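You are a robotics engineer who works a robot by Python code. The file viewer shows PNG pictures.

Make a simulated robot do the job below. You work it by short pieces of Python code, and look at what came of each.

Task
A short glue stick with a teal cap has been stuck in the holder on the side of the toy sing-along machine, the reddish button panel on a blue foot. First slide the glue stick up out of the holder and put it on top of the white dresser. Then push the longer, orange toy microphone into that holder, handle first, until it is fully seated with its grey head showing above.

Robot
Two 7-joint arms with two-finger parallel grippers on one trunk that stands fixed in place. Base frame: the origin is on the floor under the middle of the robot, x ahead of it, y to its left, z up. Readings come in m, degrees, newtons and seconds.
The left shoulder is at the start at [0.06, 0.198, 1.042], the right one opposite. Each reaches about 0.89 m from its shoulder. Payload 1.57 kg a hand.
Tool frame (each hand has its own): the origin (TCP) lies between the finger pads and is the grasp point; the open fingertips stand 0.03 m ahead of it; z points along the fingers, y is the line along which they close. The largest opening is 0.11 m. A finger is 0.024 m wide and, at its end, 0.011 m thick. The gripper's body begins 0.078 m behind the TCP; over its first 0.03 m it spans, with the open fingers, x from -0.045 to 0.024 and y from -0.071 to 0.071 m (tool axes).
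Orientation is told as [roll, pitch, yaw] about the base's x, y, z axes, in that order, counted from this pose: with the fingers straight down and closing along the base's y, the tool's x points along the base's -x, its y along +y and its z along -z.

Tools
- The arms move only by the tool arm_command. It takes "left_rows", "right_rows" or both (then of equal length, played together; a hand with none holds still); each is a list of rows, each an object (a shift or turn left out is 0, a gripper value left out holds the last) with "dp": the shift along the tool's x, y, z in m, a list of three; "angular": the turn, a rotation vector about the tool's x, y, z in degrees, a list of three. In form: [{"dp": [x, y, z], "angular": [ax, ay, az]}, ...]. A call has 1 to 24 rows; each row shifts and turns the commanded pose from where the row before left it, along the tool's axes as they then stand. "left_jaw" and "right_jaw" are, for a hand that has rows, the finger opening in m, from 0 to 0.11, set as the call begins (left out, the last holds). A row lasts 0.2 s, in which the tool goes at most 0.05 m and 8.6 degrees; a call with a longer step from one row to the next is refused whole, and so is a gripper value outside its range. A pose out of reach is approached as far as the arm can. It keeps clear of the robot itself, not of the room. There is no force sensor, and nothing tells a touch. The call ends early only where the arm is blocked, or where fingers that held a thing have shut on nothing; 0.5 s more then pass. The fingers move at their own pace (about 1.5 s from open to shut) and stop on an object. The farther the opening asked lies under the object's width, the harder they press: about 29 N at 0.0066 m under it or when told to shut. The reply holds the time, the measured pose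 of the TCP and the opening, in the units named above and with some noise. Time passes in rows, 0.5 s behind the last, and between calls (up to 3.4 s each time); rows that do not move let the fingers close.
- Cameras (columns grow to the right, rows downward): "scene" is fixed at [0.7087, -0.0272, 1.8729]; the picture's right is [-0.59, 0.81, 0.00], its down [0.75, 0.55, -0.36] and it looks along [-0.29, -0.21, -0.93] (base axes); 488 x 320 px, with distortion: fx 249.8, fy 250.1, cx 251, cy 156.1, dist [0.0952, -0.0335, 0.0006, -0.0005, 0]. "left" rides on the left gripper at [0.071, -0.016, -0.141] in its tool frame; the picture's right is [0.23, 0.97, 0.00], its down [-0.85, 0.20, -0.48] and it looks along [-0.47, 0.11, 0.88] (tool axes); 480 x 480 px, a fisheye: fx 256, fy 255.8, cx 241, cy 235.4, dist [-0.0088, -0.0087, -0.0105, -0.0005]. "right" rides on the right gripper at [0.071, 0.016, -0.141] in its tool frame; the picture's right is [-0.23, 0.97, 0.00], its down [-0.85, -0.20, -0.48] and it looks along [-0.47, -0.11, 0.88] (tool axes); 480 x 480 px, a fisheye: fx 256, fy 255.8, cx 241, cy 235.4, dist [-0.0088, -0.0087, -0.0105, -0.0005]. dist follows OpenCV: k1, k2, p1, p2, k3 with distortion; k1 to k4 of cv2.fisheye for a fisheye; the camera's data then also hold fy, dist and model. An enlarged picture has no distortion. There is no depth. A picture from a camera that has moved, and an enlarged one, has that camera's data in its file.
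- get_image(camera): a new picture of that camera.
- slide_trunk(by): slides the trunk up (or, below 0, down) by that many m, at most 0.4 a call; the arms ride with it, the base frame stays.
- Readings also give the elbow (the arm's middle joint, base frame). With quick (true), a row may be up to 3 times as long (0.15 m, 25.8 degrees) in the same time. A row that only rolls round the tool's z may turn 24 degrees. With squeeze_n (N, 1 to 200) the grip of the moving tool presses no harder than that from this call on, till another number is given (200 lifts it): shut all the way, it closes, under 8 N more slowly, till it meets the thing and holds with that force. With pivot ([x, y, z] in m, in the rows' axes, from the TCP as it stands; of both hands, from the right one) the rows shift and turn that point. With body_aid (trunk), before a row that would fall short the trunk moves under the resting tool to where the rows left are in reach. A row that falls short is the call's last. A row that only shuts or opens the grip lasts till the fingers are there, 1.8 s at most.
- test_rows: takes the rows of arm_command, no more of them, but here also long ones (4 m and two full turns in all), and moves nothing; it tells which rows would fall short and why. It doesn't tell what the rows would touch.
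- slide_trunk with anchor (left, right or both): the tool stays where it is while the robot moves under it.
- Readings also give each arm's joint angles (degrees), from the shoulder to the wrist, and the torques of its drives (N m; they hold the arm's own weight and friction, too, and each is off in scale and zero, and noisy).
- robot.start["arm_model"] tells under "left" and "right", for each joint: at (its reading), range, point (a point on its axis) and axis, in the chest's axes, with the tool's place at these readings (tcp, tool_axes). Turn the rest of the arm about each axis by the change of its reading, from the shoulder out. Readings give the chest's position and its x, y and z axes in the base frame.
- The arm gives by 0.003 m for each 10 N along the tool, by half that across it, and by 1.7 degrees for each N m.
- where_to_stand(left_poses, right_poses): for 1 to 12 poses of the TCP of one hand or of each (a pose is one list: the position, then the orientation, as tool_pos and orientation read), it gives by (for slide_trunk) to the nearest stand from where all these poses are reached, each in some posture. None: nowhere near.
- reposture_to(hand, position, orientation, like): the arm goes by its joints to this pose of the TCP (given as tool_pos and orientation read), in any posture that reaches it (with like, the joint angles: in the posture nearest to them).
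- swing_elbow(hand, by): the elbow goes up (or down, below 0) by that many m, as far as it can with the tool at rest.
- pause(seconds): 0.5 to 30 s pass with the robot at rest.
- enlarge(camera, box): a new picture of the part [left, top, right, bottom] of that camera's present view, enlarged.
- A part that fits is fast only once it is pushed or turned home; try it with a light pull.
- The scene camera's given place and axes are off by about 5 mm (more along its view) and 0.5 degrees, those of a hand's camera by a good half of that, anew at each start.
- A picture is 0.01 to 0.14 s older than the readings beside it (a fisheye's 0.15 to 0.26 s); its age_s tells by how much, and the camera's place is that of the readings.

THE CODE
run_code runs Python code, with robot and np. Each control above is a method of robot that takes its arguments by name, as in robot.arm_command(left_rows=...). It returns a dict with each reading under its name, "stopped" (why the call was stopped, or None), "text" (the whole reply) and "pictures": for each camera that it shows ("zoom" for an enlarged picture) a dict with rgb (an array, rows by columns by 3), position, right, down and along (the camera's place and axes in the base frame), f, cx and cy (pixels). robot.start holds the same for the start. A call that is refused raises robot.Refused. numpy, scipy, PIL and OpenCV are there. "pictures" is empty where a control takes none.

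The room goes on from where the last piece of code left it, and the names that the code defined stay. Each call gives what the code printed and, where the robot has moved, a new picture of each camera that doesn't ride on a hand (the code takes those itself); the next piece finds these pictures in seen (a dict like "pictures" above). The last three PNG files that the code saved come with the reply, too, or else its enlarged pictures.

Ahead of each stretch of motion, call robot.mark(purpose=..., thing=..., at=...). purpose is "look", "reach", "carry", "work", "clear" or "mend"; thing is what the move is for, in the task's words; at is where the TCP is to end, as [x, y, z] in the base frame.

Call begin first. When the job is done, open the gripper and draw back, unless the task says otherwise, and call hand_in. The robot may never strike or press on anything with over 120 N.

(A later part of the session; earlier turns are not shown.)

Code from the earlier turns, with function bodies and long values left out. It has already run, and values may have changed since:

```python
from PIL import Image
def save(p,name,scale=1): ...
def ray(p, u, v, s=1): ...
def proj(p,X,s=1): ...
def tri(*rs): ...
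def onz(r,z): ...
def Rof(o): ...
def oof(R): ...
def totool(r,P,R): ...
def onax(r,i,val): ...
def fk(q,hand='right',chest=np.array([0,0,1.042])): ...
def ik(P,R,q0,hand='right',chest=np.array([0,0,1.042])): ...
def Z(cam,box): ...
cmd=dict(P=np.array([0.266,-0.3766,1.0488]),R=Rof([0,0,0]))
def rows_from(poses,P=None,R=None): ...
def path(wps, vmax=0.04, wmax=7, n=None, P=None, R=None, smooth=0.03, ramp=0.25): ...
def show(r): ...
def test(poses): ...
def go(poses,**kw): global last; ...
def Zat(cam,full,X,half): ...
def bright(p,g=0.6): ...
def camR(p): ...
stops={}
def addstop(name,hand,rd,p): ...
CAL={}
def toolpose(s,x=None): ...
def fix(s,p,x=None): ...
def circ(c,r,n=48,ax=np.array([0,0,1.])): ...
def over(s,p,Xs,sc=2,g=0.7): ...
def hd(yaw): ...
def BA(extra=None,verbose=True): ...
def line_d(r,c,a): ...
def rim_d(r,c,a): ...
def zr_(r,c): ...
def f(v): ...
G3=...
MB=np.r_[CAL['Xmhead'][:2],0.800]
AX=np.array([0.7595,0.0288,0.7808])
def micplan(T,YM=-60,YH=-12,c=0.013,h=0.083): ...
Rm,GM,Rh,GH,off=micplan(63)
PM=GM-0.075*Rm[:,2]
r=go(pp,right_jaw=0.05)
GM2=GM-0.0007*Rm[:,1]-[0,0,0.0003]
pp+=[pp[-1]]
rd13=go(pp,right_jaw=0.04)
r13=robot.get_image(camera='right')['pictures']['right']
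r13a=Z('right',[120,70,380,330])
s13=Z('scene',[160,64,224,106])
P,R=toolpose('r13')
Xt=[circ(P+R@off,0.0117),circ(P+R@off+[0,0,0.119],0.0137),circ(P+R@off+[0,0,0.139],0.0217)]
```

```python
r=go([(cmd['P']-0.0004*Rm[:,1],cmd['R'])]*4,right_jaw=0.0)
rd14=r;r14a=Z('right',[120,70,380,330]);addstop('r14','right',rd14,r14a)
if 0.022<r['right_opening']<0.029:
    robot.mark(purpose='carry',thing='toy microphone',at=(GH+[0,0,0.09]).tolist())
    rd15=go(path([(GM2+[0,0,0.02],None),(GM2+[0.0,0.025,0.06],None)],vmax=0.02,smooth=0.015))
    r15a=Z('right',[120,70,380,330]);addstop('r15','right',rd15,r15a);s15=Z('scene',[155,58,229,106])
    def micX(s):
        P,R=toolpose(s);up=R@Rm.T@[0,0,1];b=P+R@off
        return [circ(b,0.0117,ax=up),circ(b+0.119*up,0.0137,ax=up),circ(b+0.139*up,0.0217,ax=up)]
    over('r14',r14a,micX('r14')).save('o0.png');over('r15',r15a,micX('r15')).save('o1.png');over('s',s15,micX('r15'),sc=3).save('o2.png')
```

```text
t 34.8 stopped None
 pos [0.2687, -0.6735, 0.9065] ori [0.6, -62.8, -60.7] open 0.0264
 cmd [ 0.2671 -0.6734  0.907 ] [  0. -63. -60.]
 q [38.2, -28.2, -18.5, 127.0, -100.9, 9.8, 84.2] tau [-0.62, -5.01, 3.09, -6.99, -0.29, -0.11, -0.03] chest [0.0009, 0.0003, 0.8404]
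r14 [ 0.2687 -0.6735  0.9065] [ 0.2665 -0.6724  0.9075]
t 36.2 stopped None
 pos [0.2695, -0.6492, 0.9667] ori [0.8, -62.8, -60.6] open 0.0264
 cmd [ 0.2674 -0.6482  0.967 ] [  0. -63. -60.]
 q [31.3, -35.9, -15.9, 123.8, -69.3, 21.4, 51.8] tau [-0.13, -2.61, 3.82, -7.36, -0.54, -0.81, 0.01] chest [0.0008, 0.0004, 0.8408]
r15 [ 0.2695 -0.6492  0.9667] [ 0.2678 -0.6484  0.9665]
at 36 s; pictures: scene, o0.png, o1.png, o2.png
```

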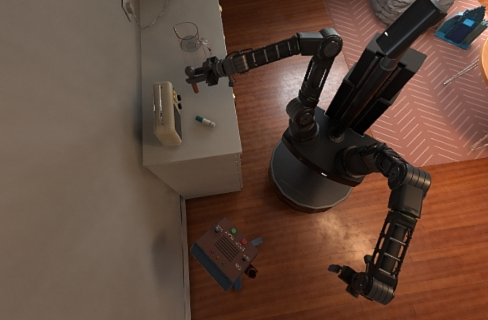

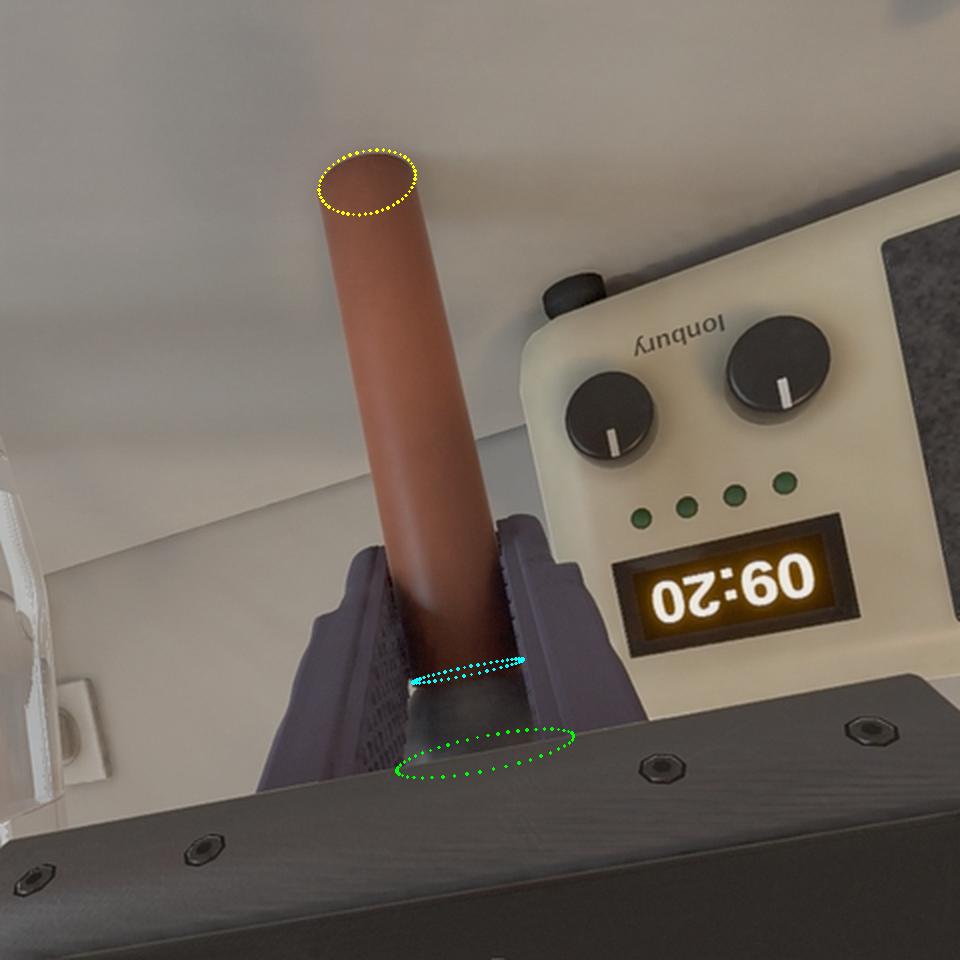

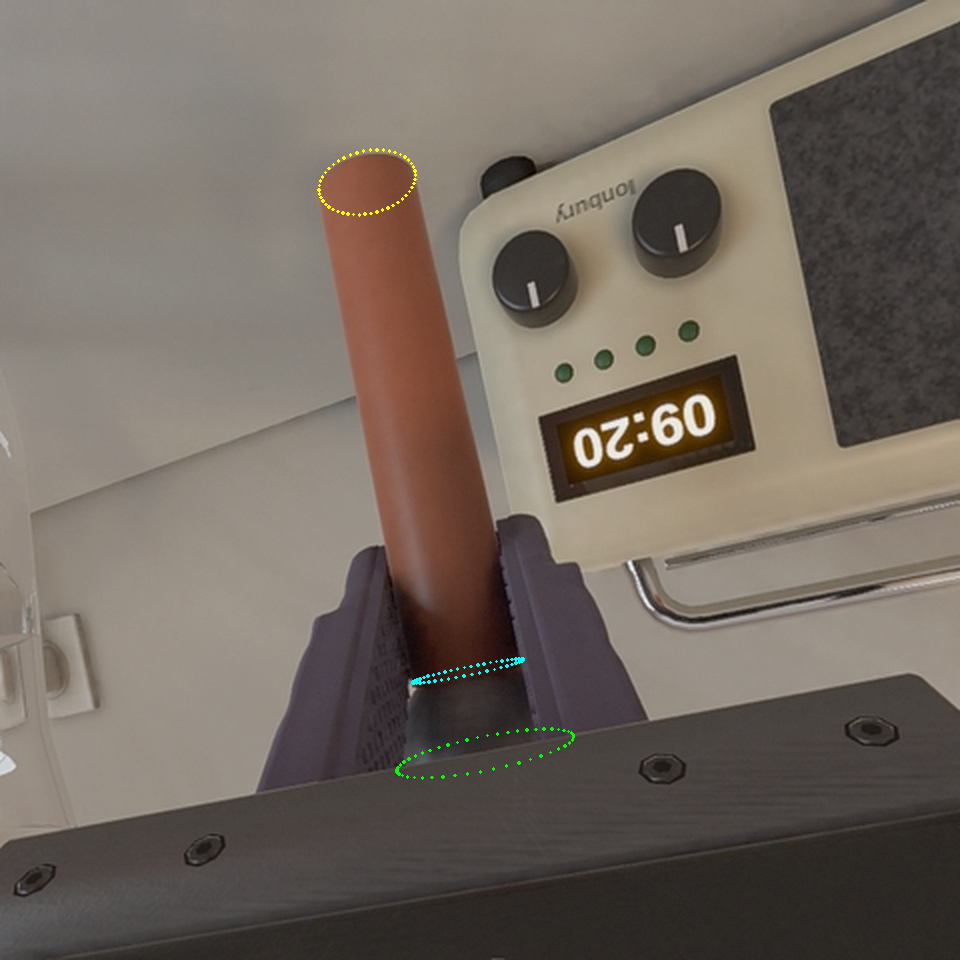

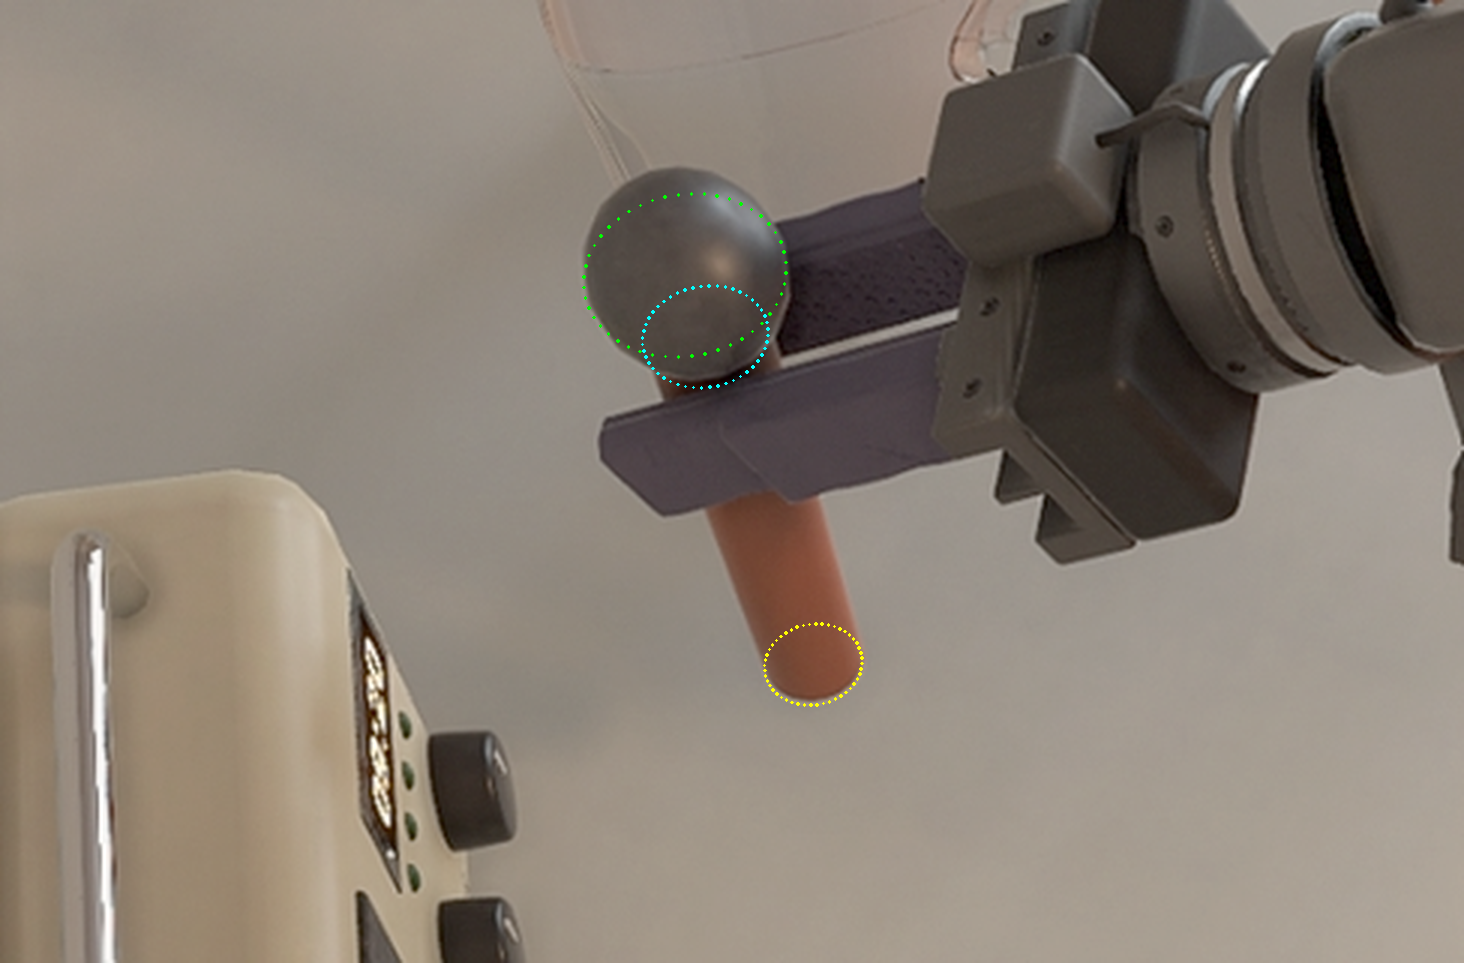

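```python
HV=GH+[0,0,0.071+0.018]
pp=path([([0.37,-0.46,0.975],[0,-63,-46]),([0.53,-0.20,0.975],[0,-63,-26]),([0.675,0.04,0.955],Rh),(HV+[-0.008,0.002,0.015],None),(HV,None)],n=24,ramp=0.2,smooth=0.05)
print(max(np.linalg.norm(x['dp']) for x in rows_from(pp)));print(np.array([p for p,_ in pp[-7:]]))
t=robot.test_rows(right_rows=rows_from(pp))['text'];print(t)
if 'every row' in t:
    r=go(pp)
    rd16=robot.pause(seconds=0.5);show(rd16)
    r16=robot.get_image(camera='right')['pictures']['right'];addstop('r16','right',rd16,r16)
    r16a=Z('right',[120,70,380,330]);r16b=Zat('right',fix('r16',r16),AX+[0,0,0.012],42)
    l16=Z('left',[0,255,80,335]);addstop('l16','left',rd16,l16);s16=Z('scene',[222,250,286,292])
    Xh=[circ(AX,0.0187),circ(AX,0.0157)]
    a=over('r16',r16a,micX('r16'));b=over('r16',r16b,micX('r16')+Xh)
    Image.fromarray(np.hstack([a,b])).save('o0.png');over('l6',l16,micX('r16')+Xh).save('o1.png');over('s',s16,micX('r16')+Xh,sc=3).save('o2.png')
```

```text
0.04659645466798516
[[ 0.637  -0.023   0.9602]
 [ 0.6622  0.0139  0.9558]
 [ 0.6919  0.0325  0.9455]
 [ 0.719   0.0351  0.932 ]
 [ 0.7397  0.0327  0.9205]
 [ 0.7492  0.0311  0.9105]
 [ 0.7514  0.0305  0.9063]]
every row is in reach
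t 42.2 stopped None
 pos [0.7512, 0.0302, 0.9067] ori [0.0, -63.2, -11.9] open 0.0264
 cmd [0.7514 0.0305 0.9063] [ -0. -63. -12.]
 q [-15.8, 51.9, 31.8, 66.8, -103.4, 62.6, 83.5] tau [-6.54, -16.91, 4.89, -5.4, -1.29, -0.17, -0.04] chest [0.0039, 0.0001, 0.8424]
t 42.7 stopped None
 pos [0.7512, 0.0302, 0.9067] ori [0.0, -63.2, -11.9] open 0.0264
 cmd [0.7514 0.0305 0.9063] [ -0. -63. -12.]
 q [-15.9, 51.9, 31.8, 66.8, -103.4, 62.6, 83.5] tau [-6.76, -16.38, 4.85, -5.46, -1.3, -0.11, -0.05] chest [0.0039, 0.0002, 0.8424]
r16 [0.7512 0.0302 0.9067] [0.7508 0.0305 0.907 ]
l16 [0.5592 0.3265 0.802 ] [0.5587 0.3243 0.8004]
at 43 s; pictures: scene, o0.png, o1.png, o2.png
```

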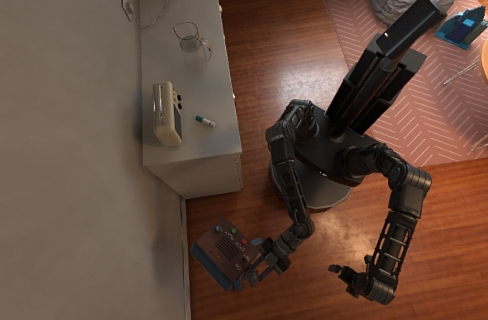

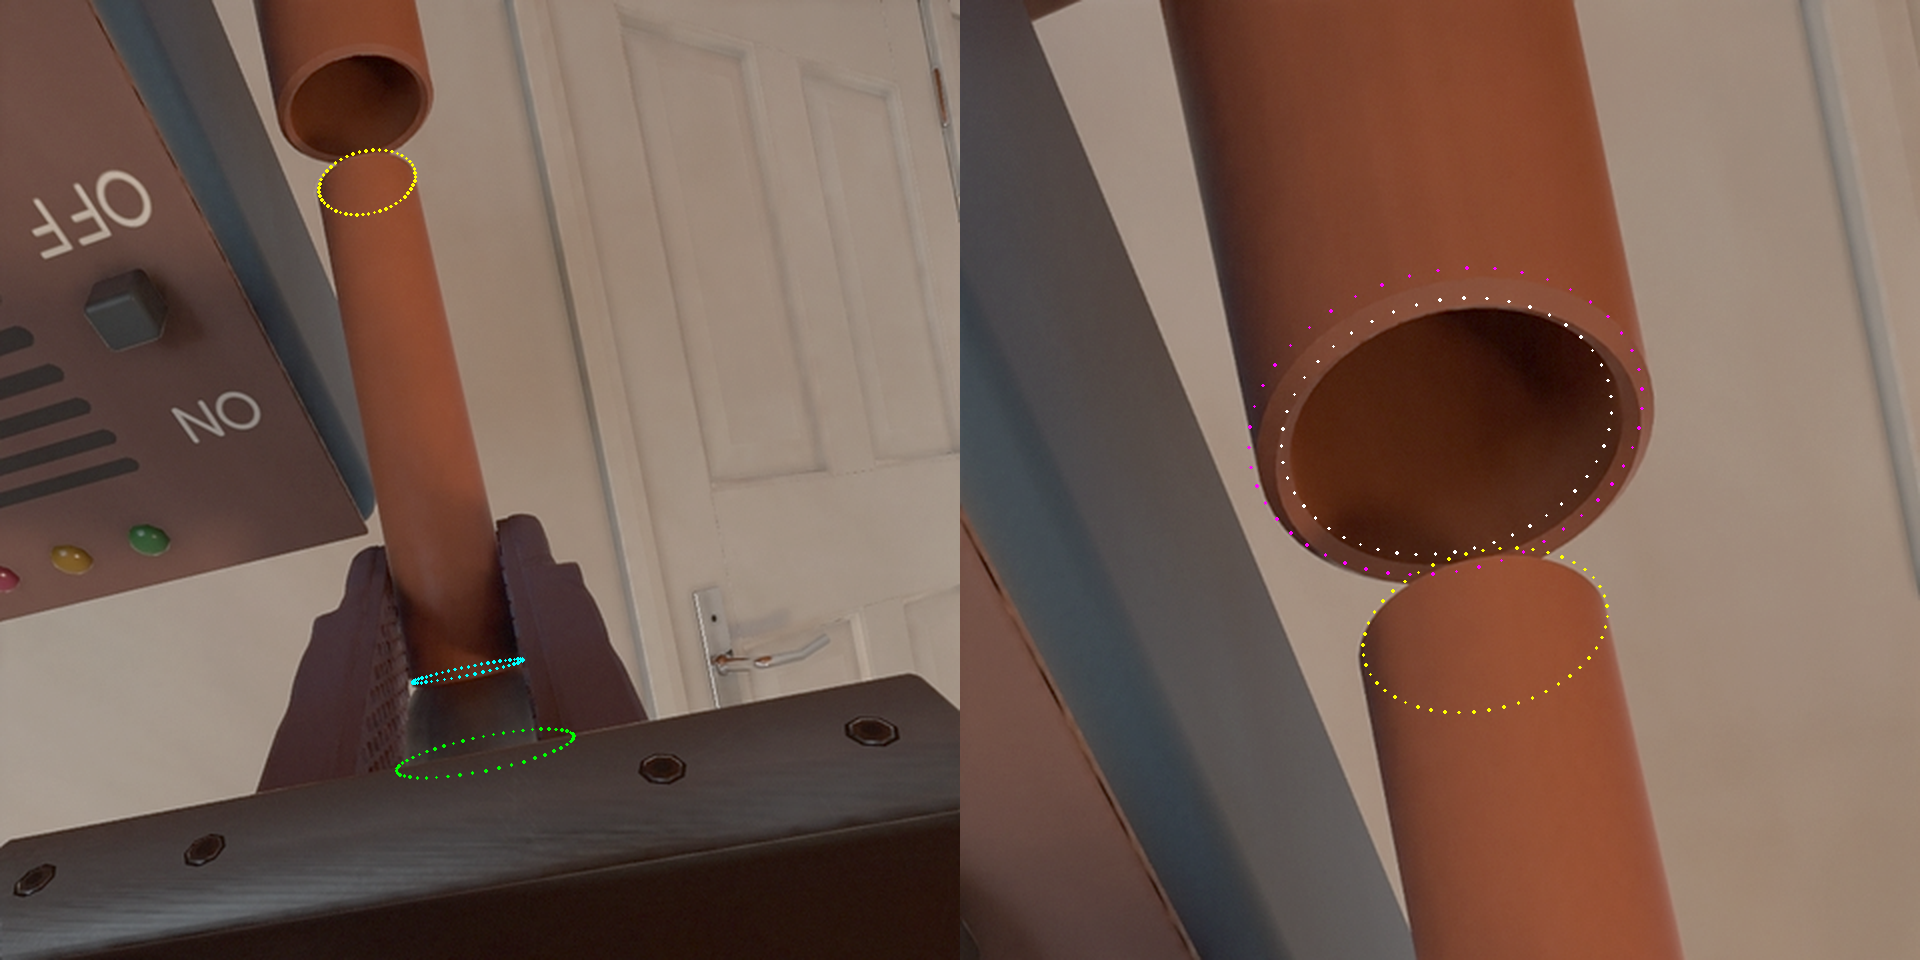

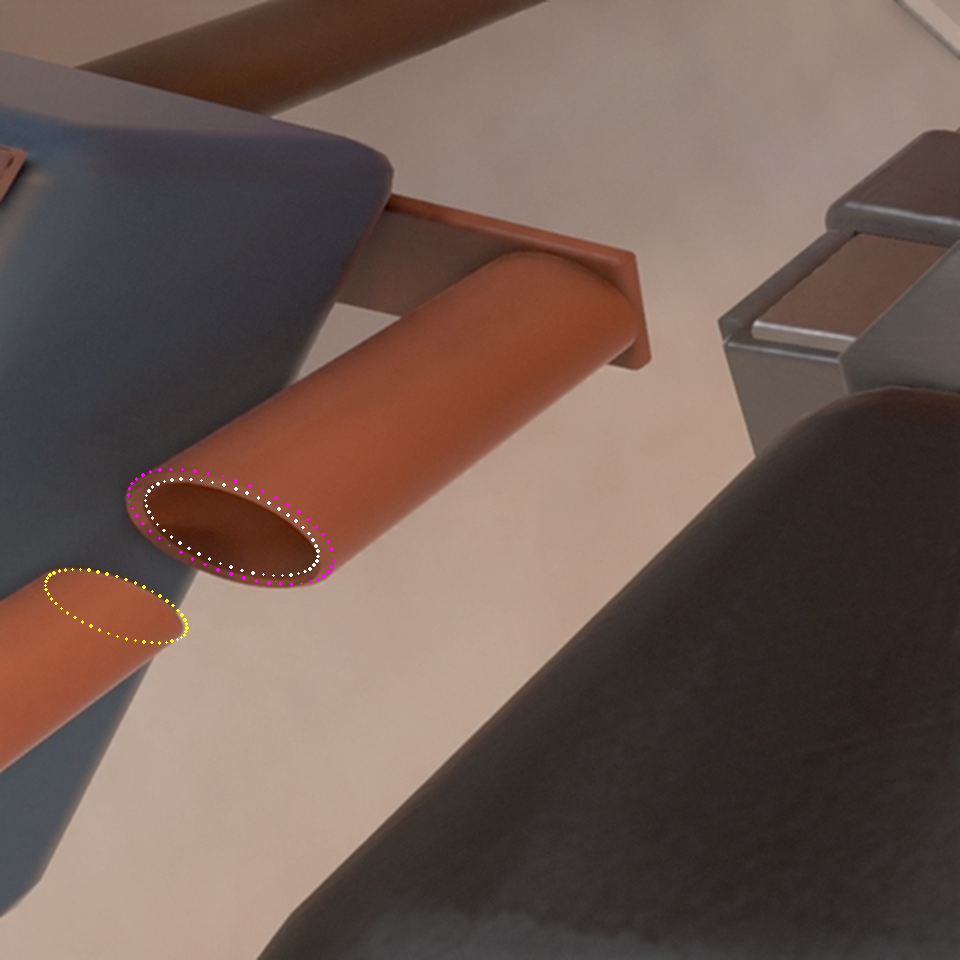

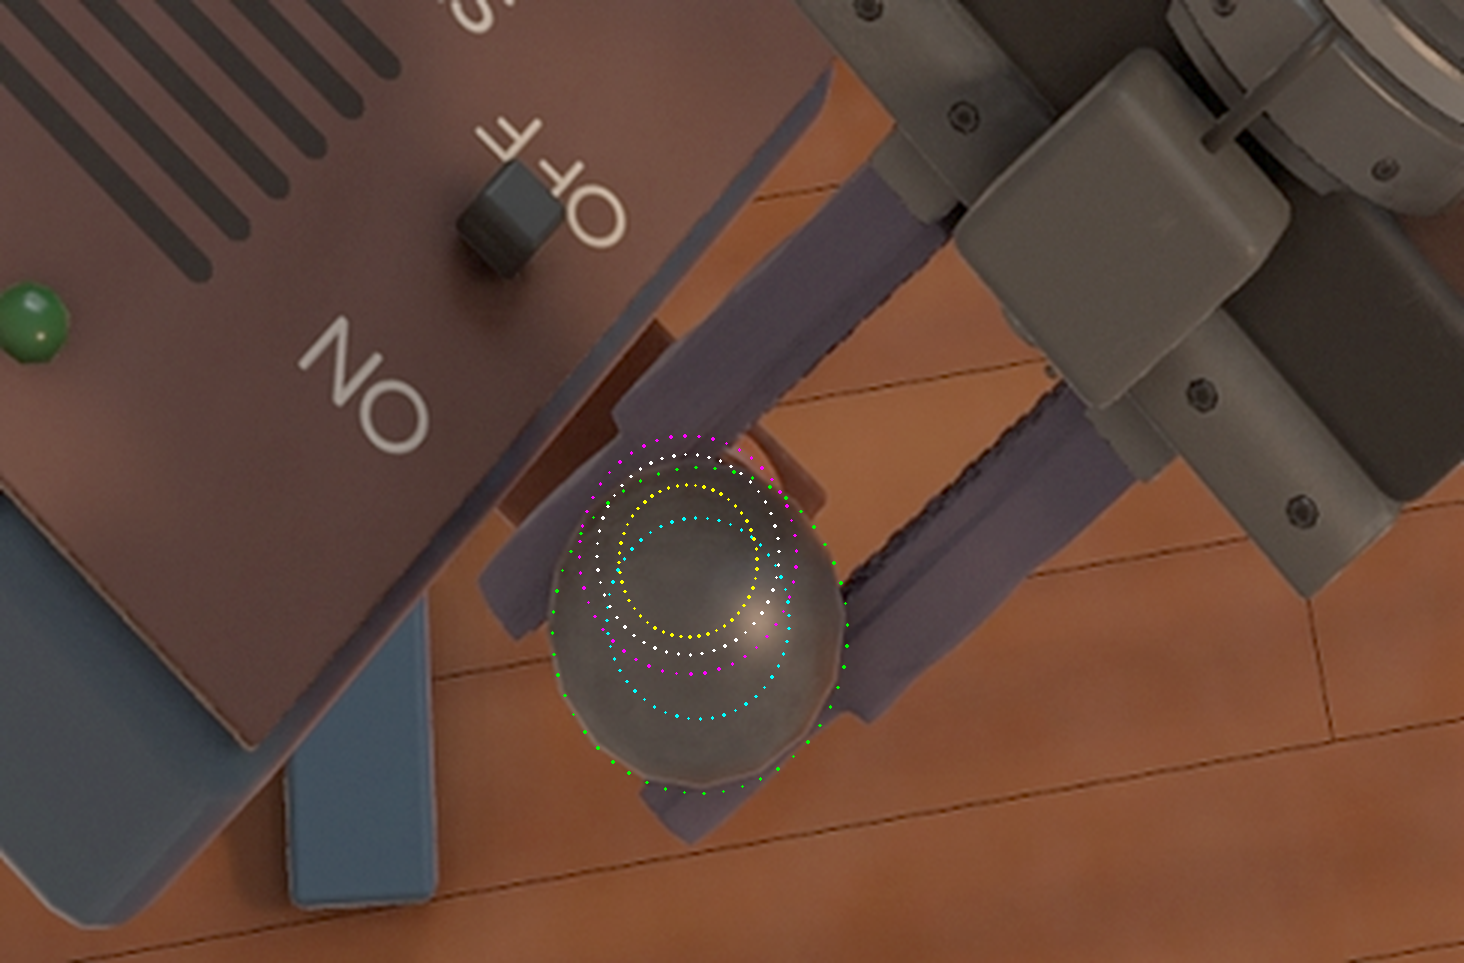

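```python
GH2=GH+[0.0006,0.0007,0]
robot.mark(purpose='work',thing='toy microphone',at=GH2.tolist())
pp=path([(GH2+[0,0,0.078],None),(GH2,None)],vmax=0.011,smooth=0.003);pp+=[pp[-1]]
rd17=go(pp)
def views(n,rd):
    r=robot.get_image(camera='right')['pictures']['right'];addstop(n,'right',rd,r)
    a=Z('right',[120,70,380,330]);b=Z('right',[175,135,315,275]);l=Z('left',[0,255,80,335]);s=Z('scene',[222,250,286,292])
    Image.fromarray(np.hstack([over(n,a,micX(n)),over(n,b,micX(n)+Xh)])).save('o0.png');over('l6',l,micX(n)+Xh).save('o1.png');over('s',s,micX(n)[2:],sc=3).save('o2.png')
    return a,b,l,s
v17=views('r17',rd17)
```

```text
t 45.2 stopped None
 pos [0.7514, 0.0326, 0.8205] ori [0.0, -63.3, -11.9] open 0.0264
 cmd [0.752  0.0312 0.8173] [ -0. -63. -12.]
 q [-13.5, 56.3, 28.9, 73.9, -111.7, 60.5, 96.1] tau [-6.44, -16.77, 5.24, -5.47, -1.21, 0.09, -0.09] chest [0.0015, 0.0014, 0.8433]
r17 [0.7514 0.0326 0.8205] [0.7525 0.0307 0.82  ]
at 45 s; pictures: scene, o0.png, o1.png, o2.png
```

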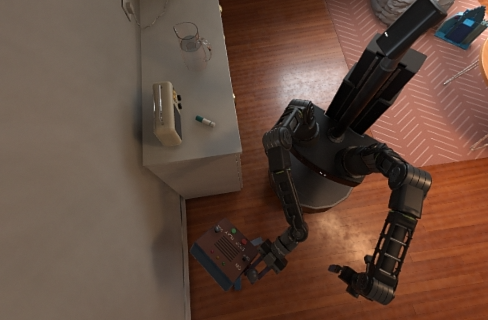

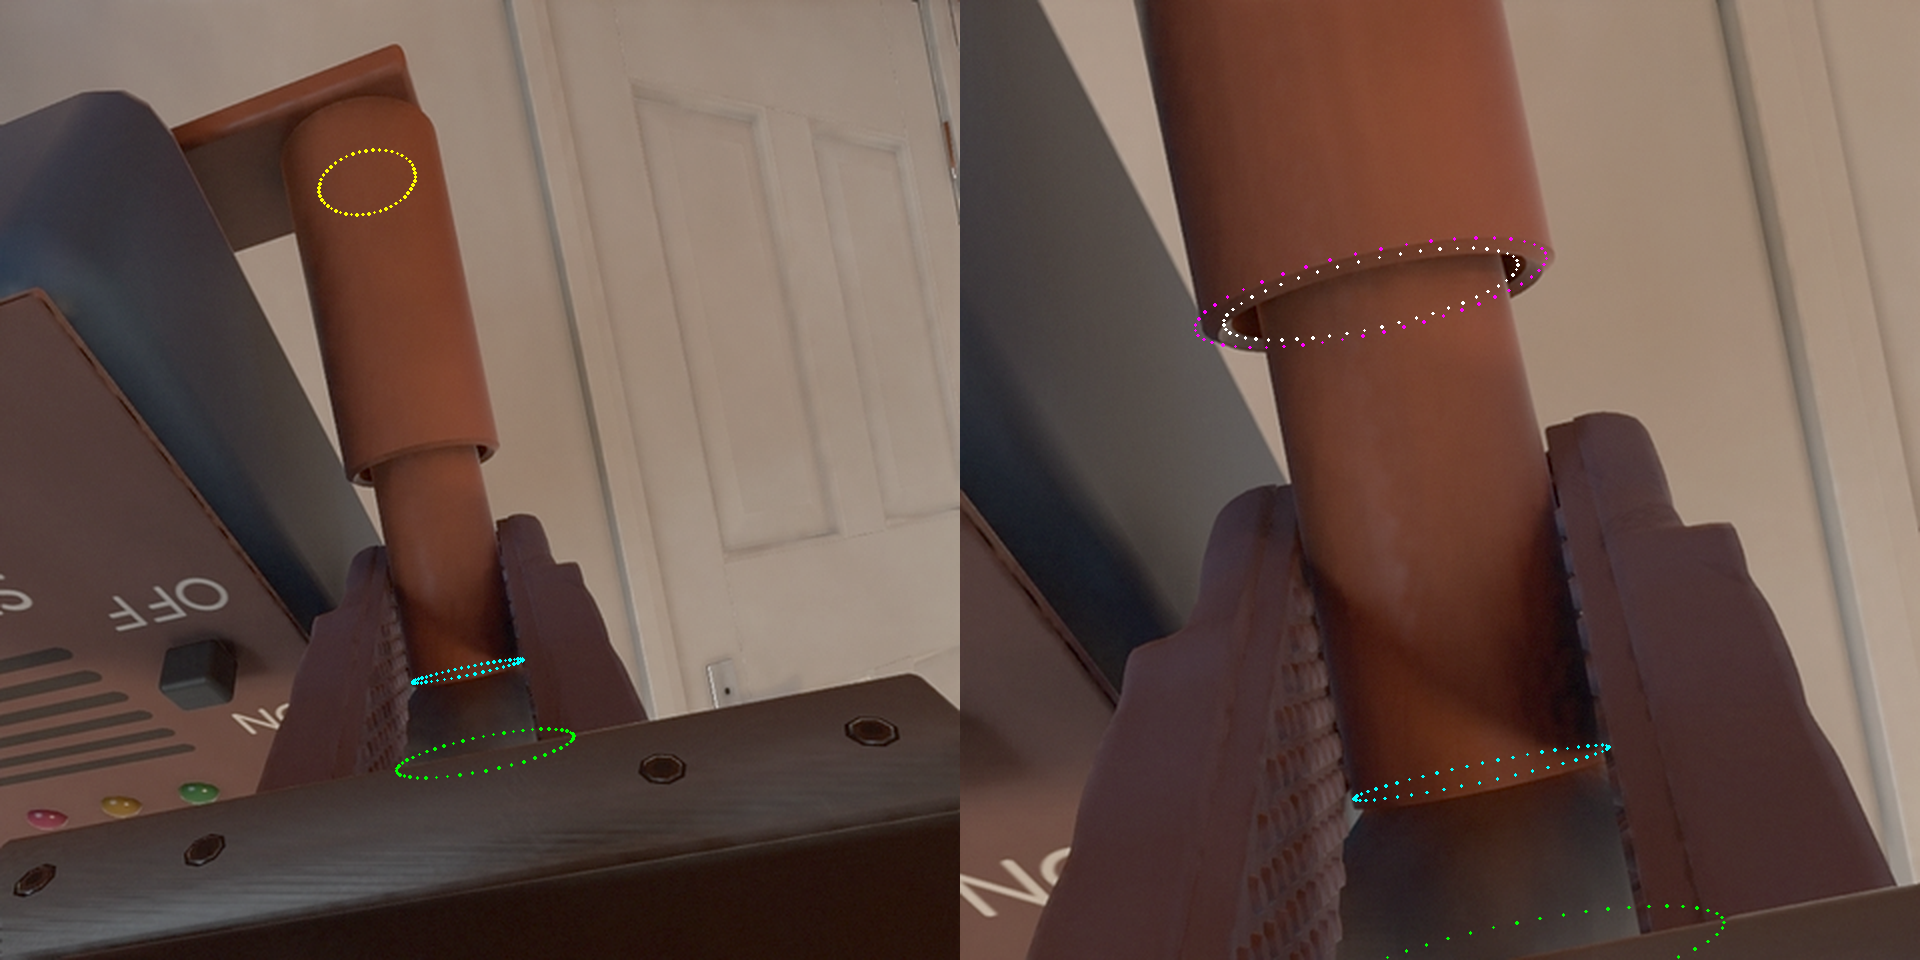

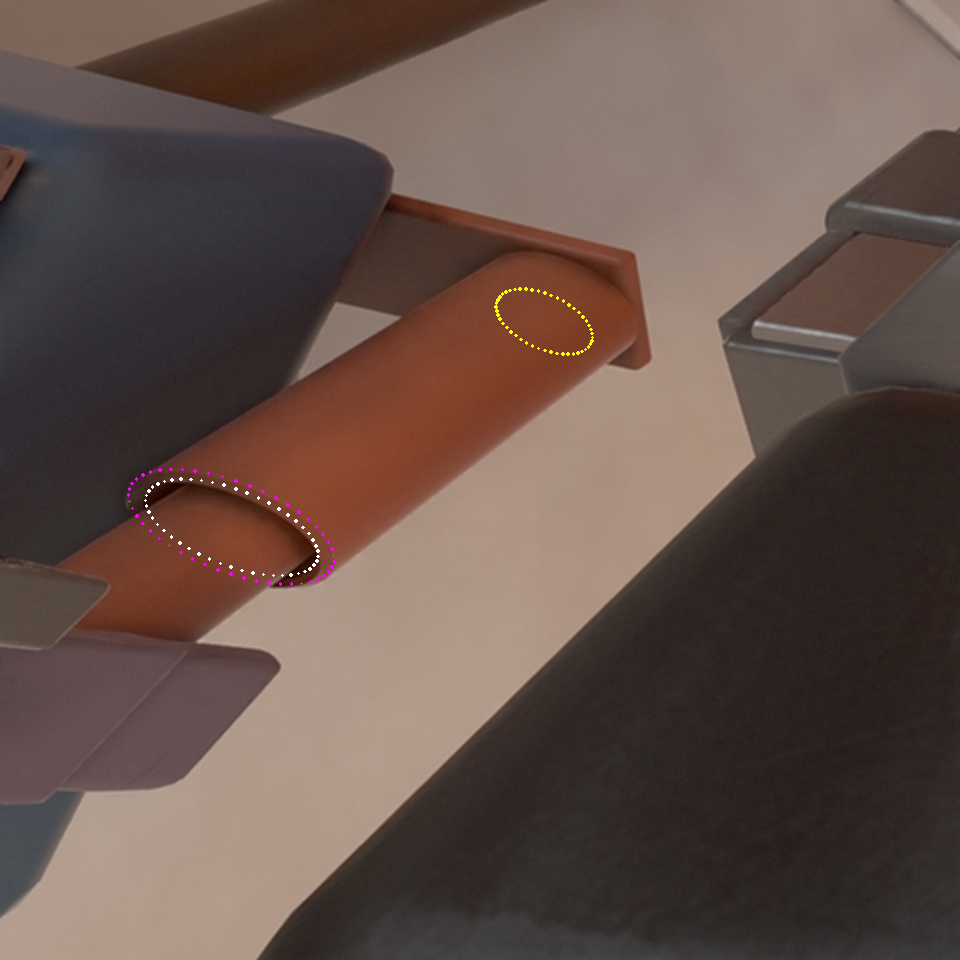

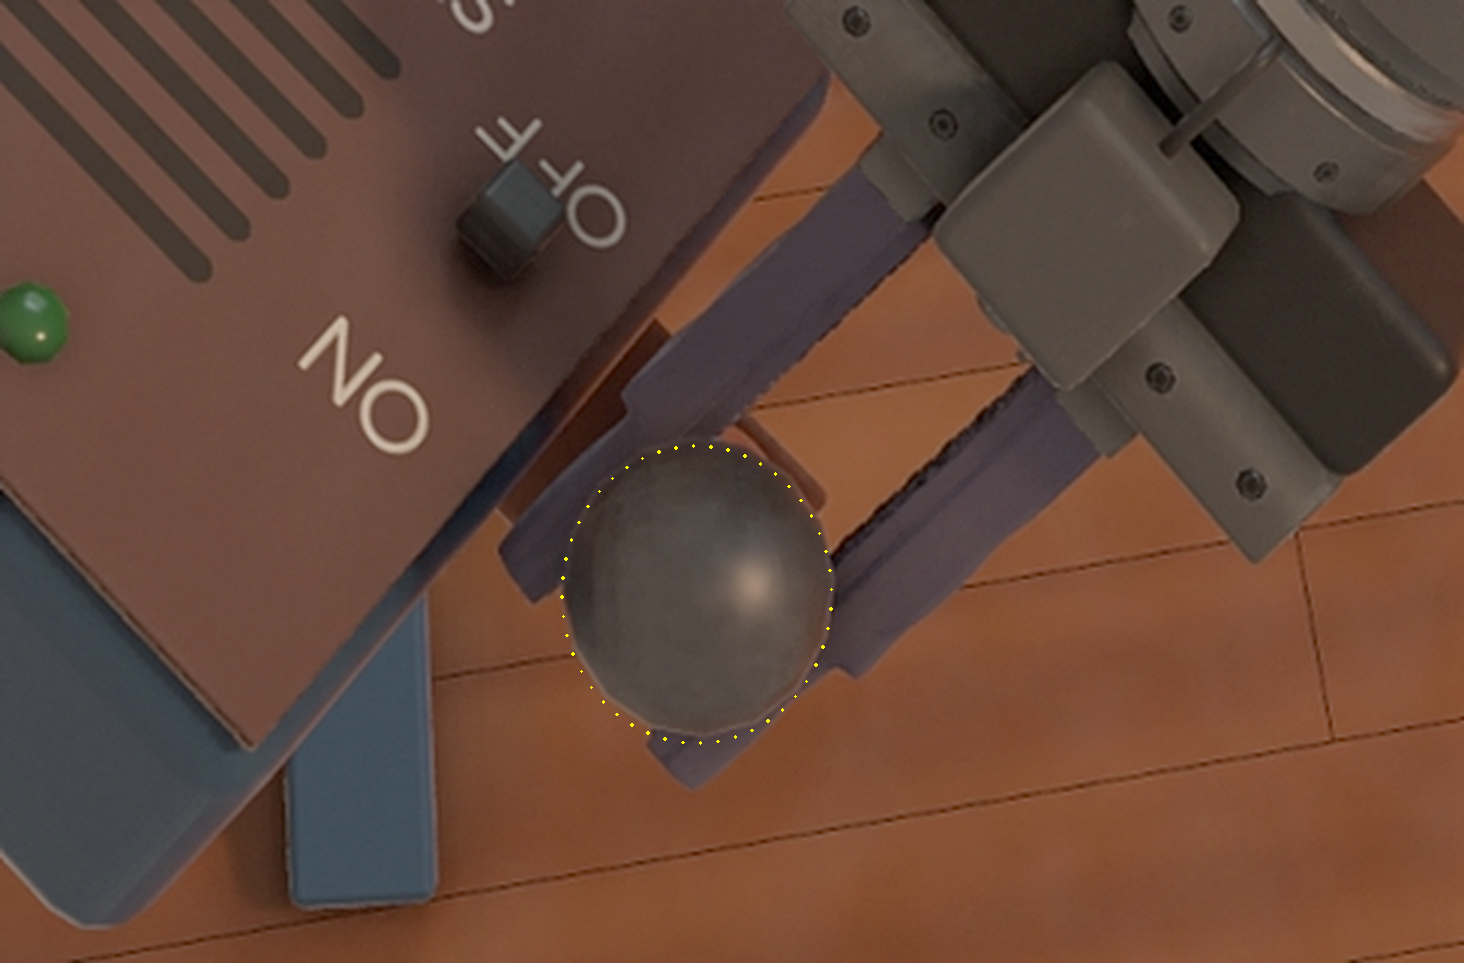

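```python
pp=path([(cmd['P']+[0,-0.0004,-0.006],None)],n=3);pp+=[pp[-1]]
rd18=go(pp)
v18=views('r18',rd18)
```

```text
t 46.1 stopped None
 pos [0.7514, 0.0315, 0.8177] ori [0.0, -63.4, -12.1] open 0.0264
 cmd [0.752  0.0308 0.8113] [ -0. -63. -12.]
 q [-13.4, 56.4, 28.7, 74.3, -112.1, 60.4, 96.7] tau [-5.61, -13.13, 4.28, -3.74, -0.11, -0.03, -0.08] chest [0.0011, 0.0013, 0.8434]
r18 [0.7514 0.0315 0.8177] [0.7508 0.0309 0.8178]
at 46 s; pictures: scene, o0.png, o1.png, o2.png
```

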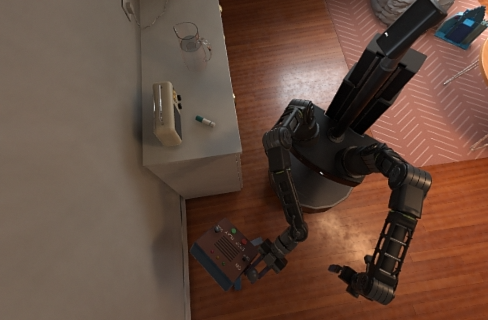

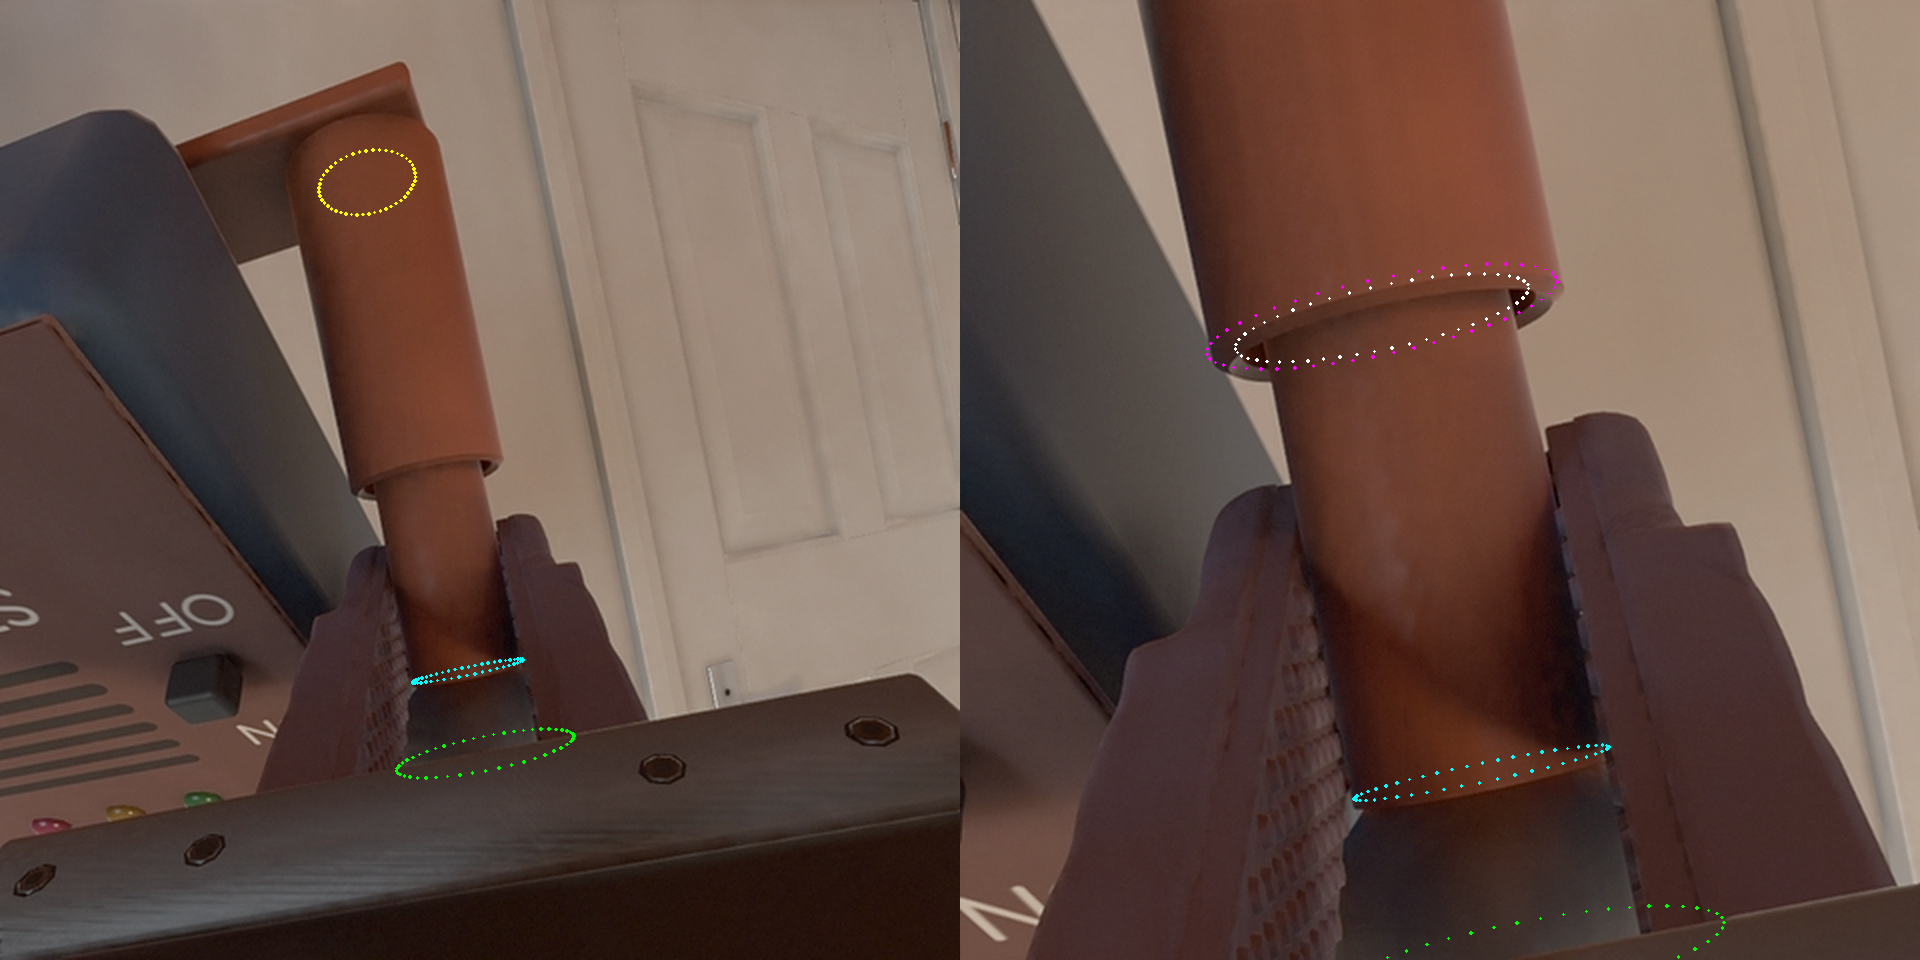

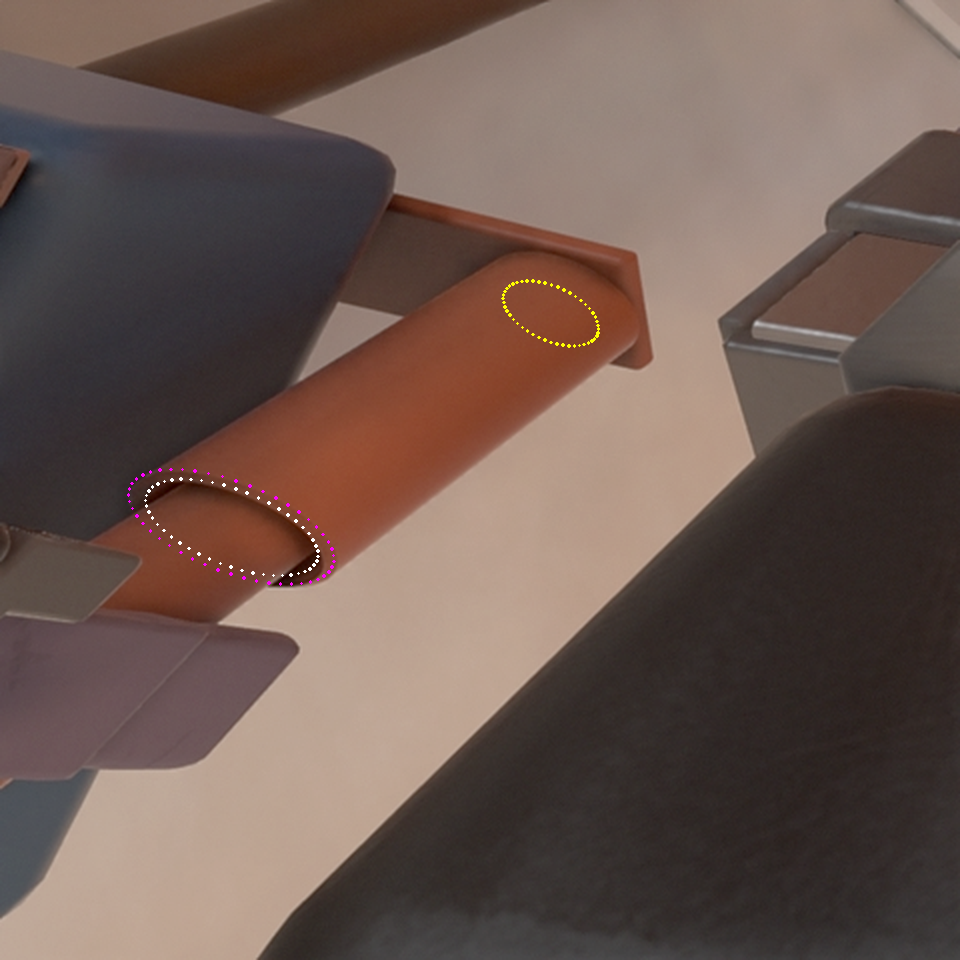

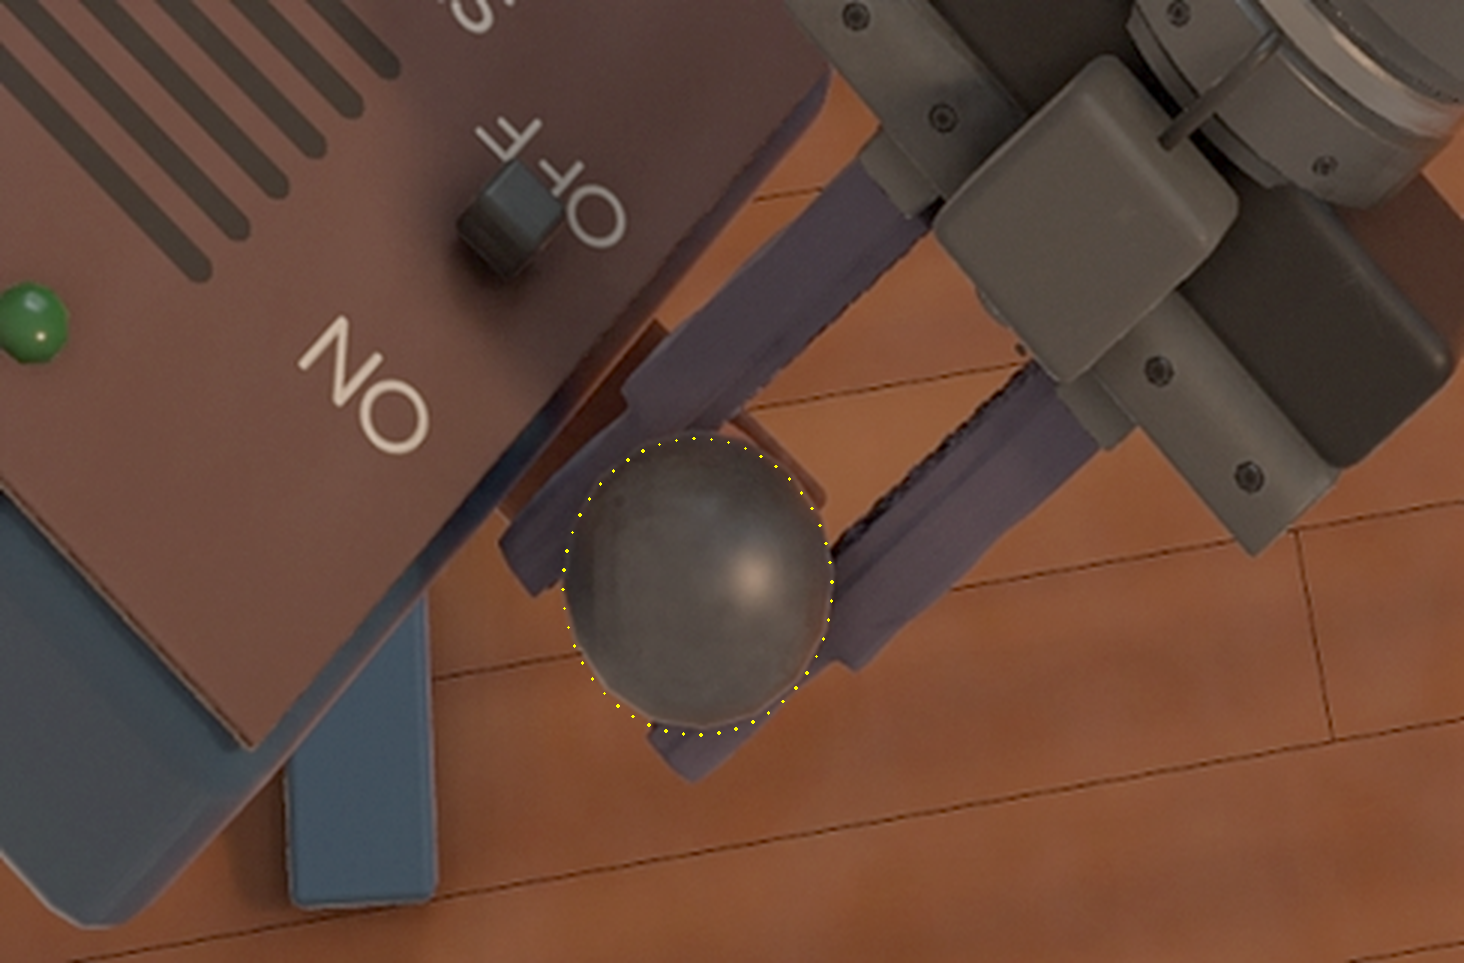

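```python
pp=path([(cmd['P']+[0,0,-0.005],None)],n=3);pp+=[pp[-1]]
rd19=go(pp)
v19=views('r19',rd19)
def force(rd,ref):
    q=np.array(rd['right_joint angles']);J=np.array([(fk(q+np.eye(7)[i]*0.01)[0]-fk(q)[0])/np.radians(0.01) for i in range(7)])
    return np.linalg.lstsq(J,np.array(rd['right_joint torques'])-ref['right_joint torques'],rcond=None)[0]
print(force(rd18,rd17),force(rd19,rd17))
```

```text
t 47.0 stopped None
 pos [0.7514, 0.0312, 0.8175] ori [0.4, -63.7, -12.5] open 0.0264
 cmd [0.752  0.0308 0.8063] [ -0. -63. -12.]
 q [-13.4, 56.4, 28.5, 74.4, -112.6, 60.3, 97.4] tau [-3.29, -6.7, 1.86, -0.77, 1.72, -0.21, -0.02] chest [0.0005, 0.0009, 0.8424]
r19 [0.7514 0.0312 0.8175] [0.7502 0.0305 0.8172]
[ 0.028   0.3705 -5.1309] [  1.1111   0.1718 -14.7001]
at 47 s; pictures: scene, o0.png, o1.png, o2.png
```

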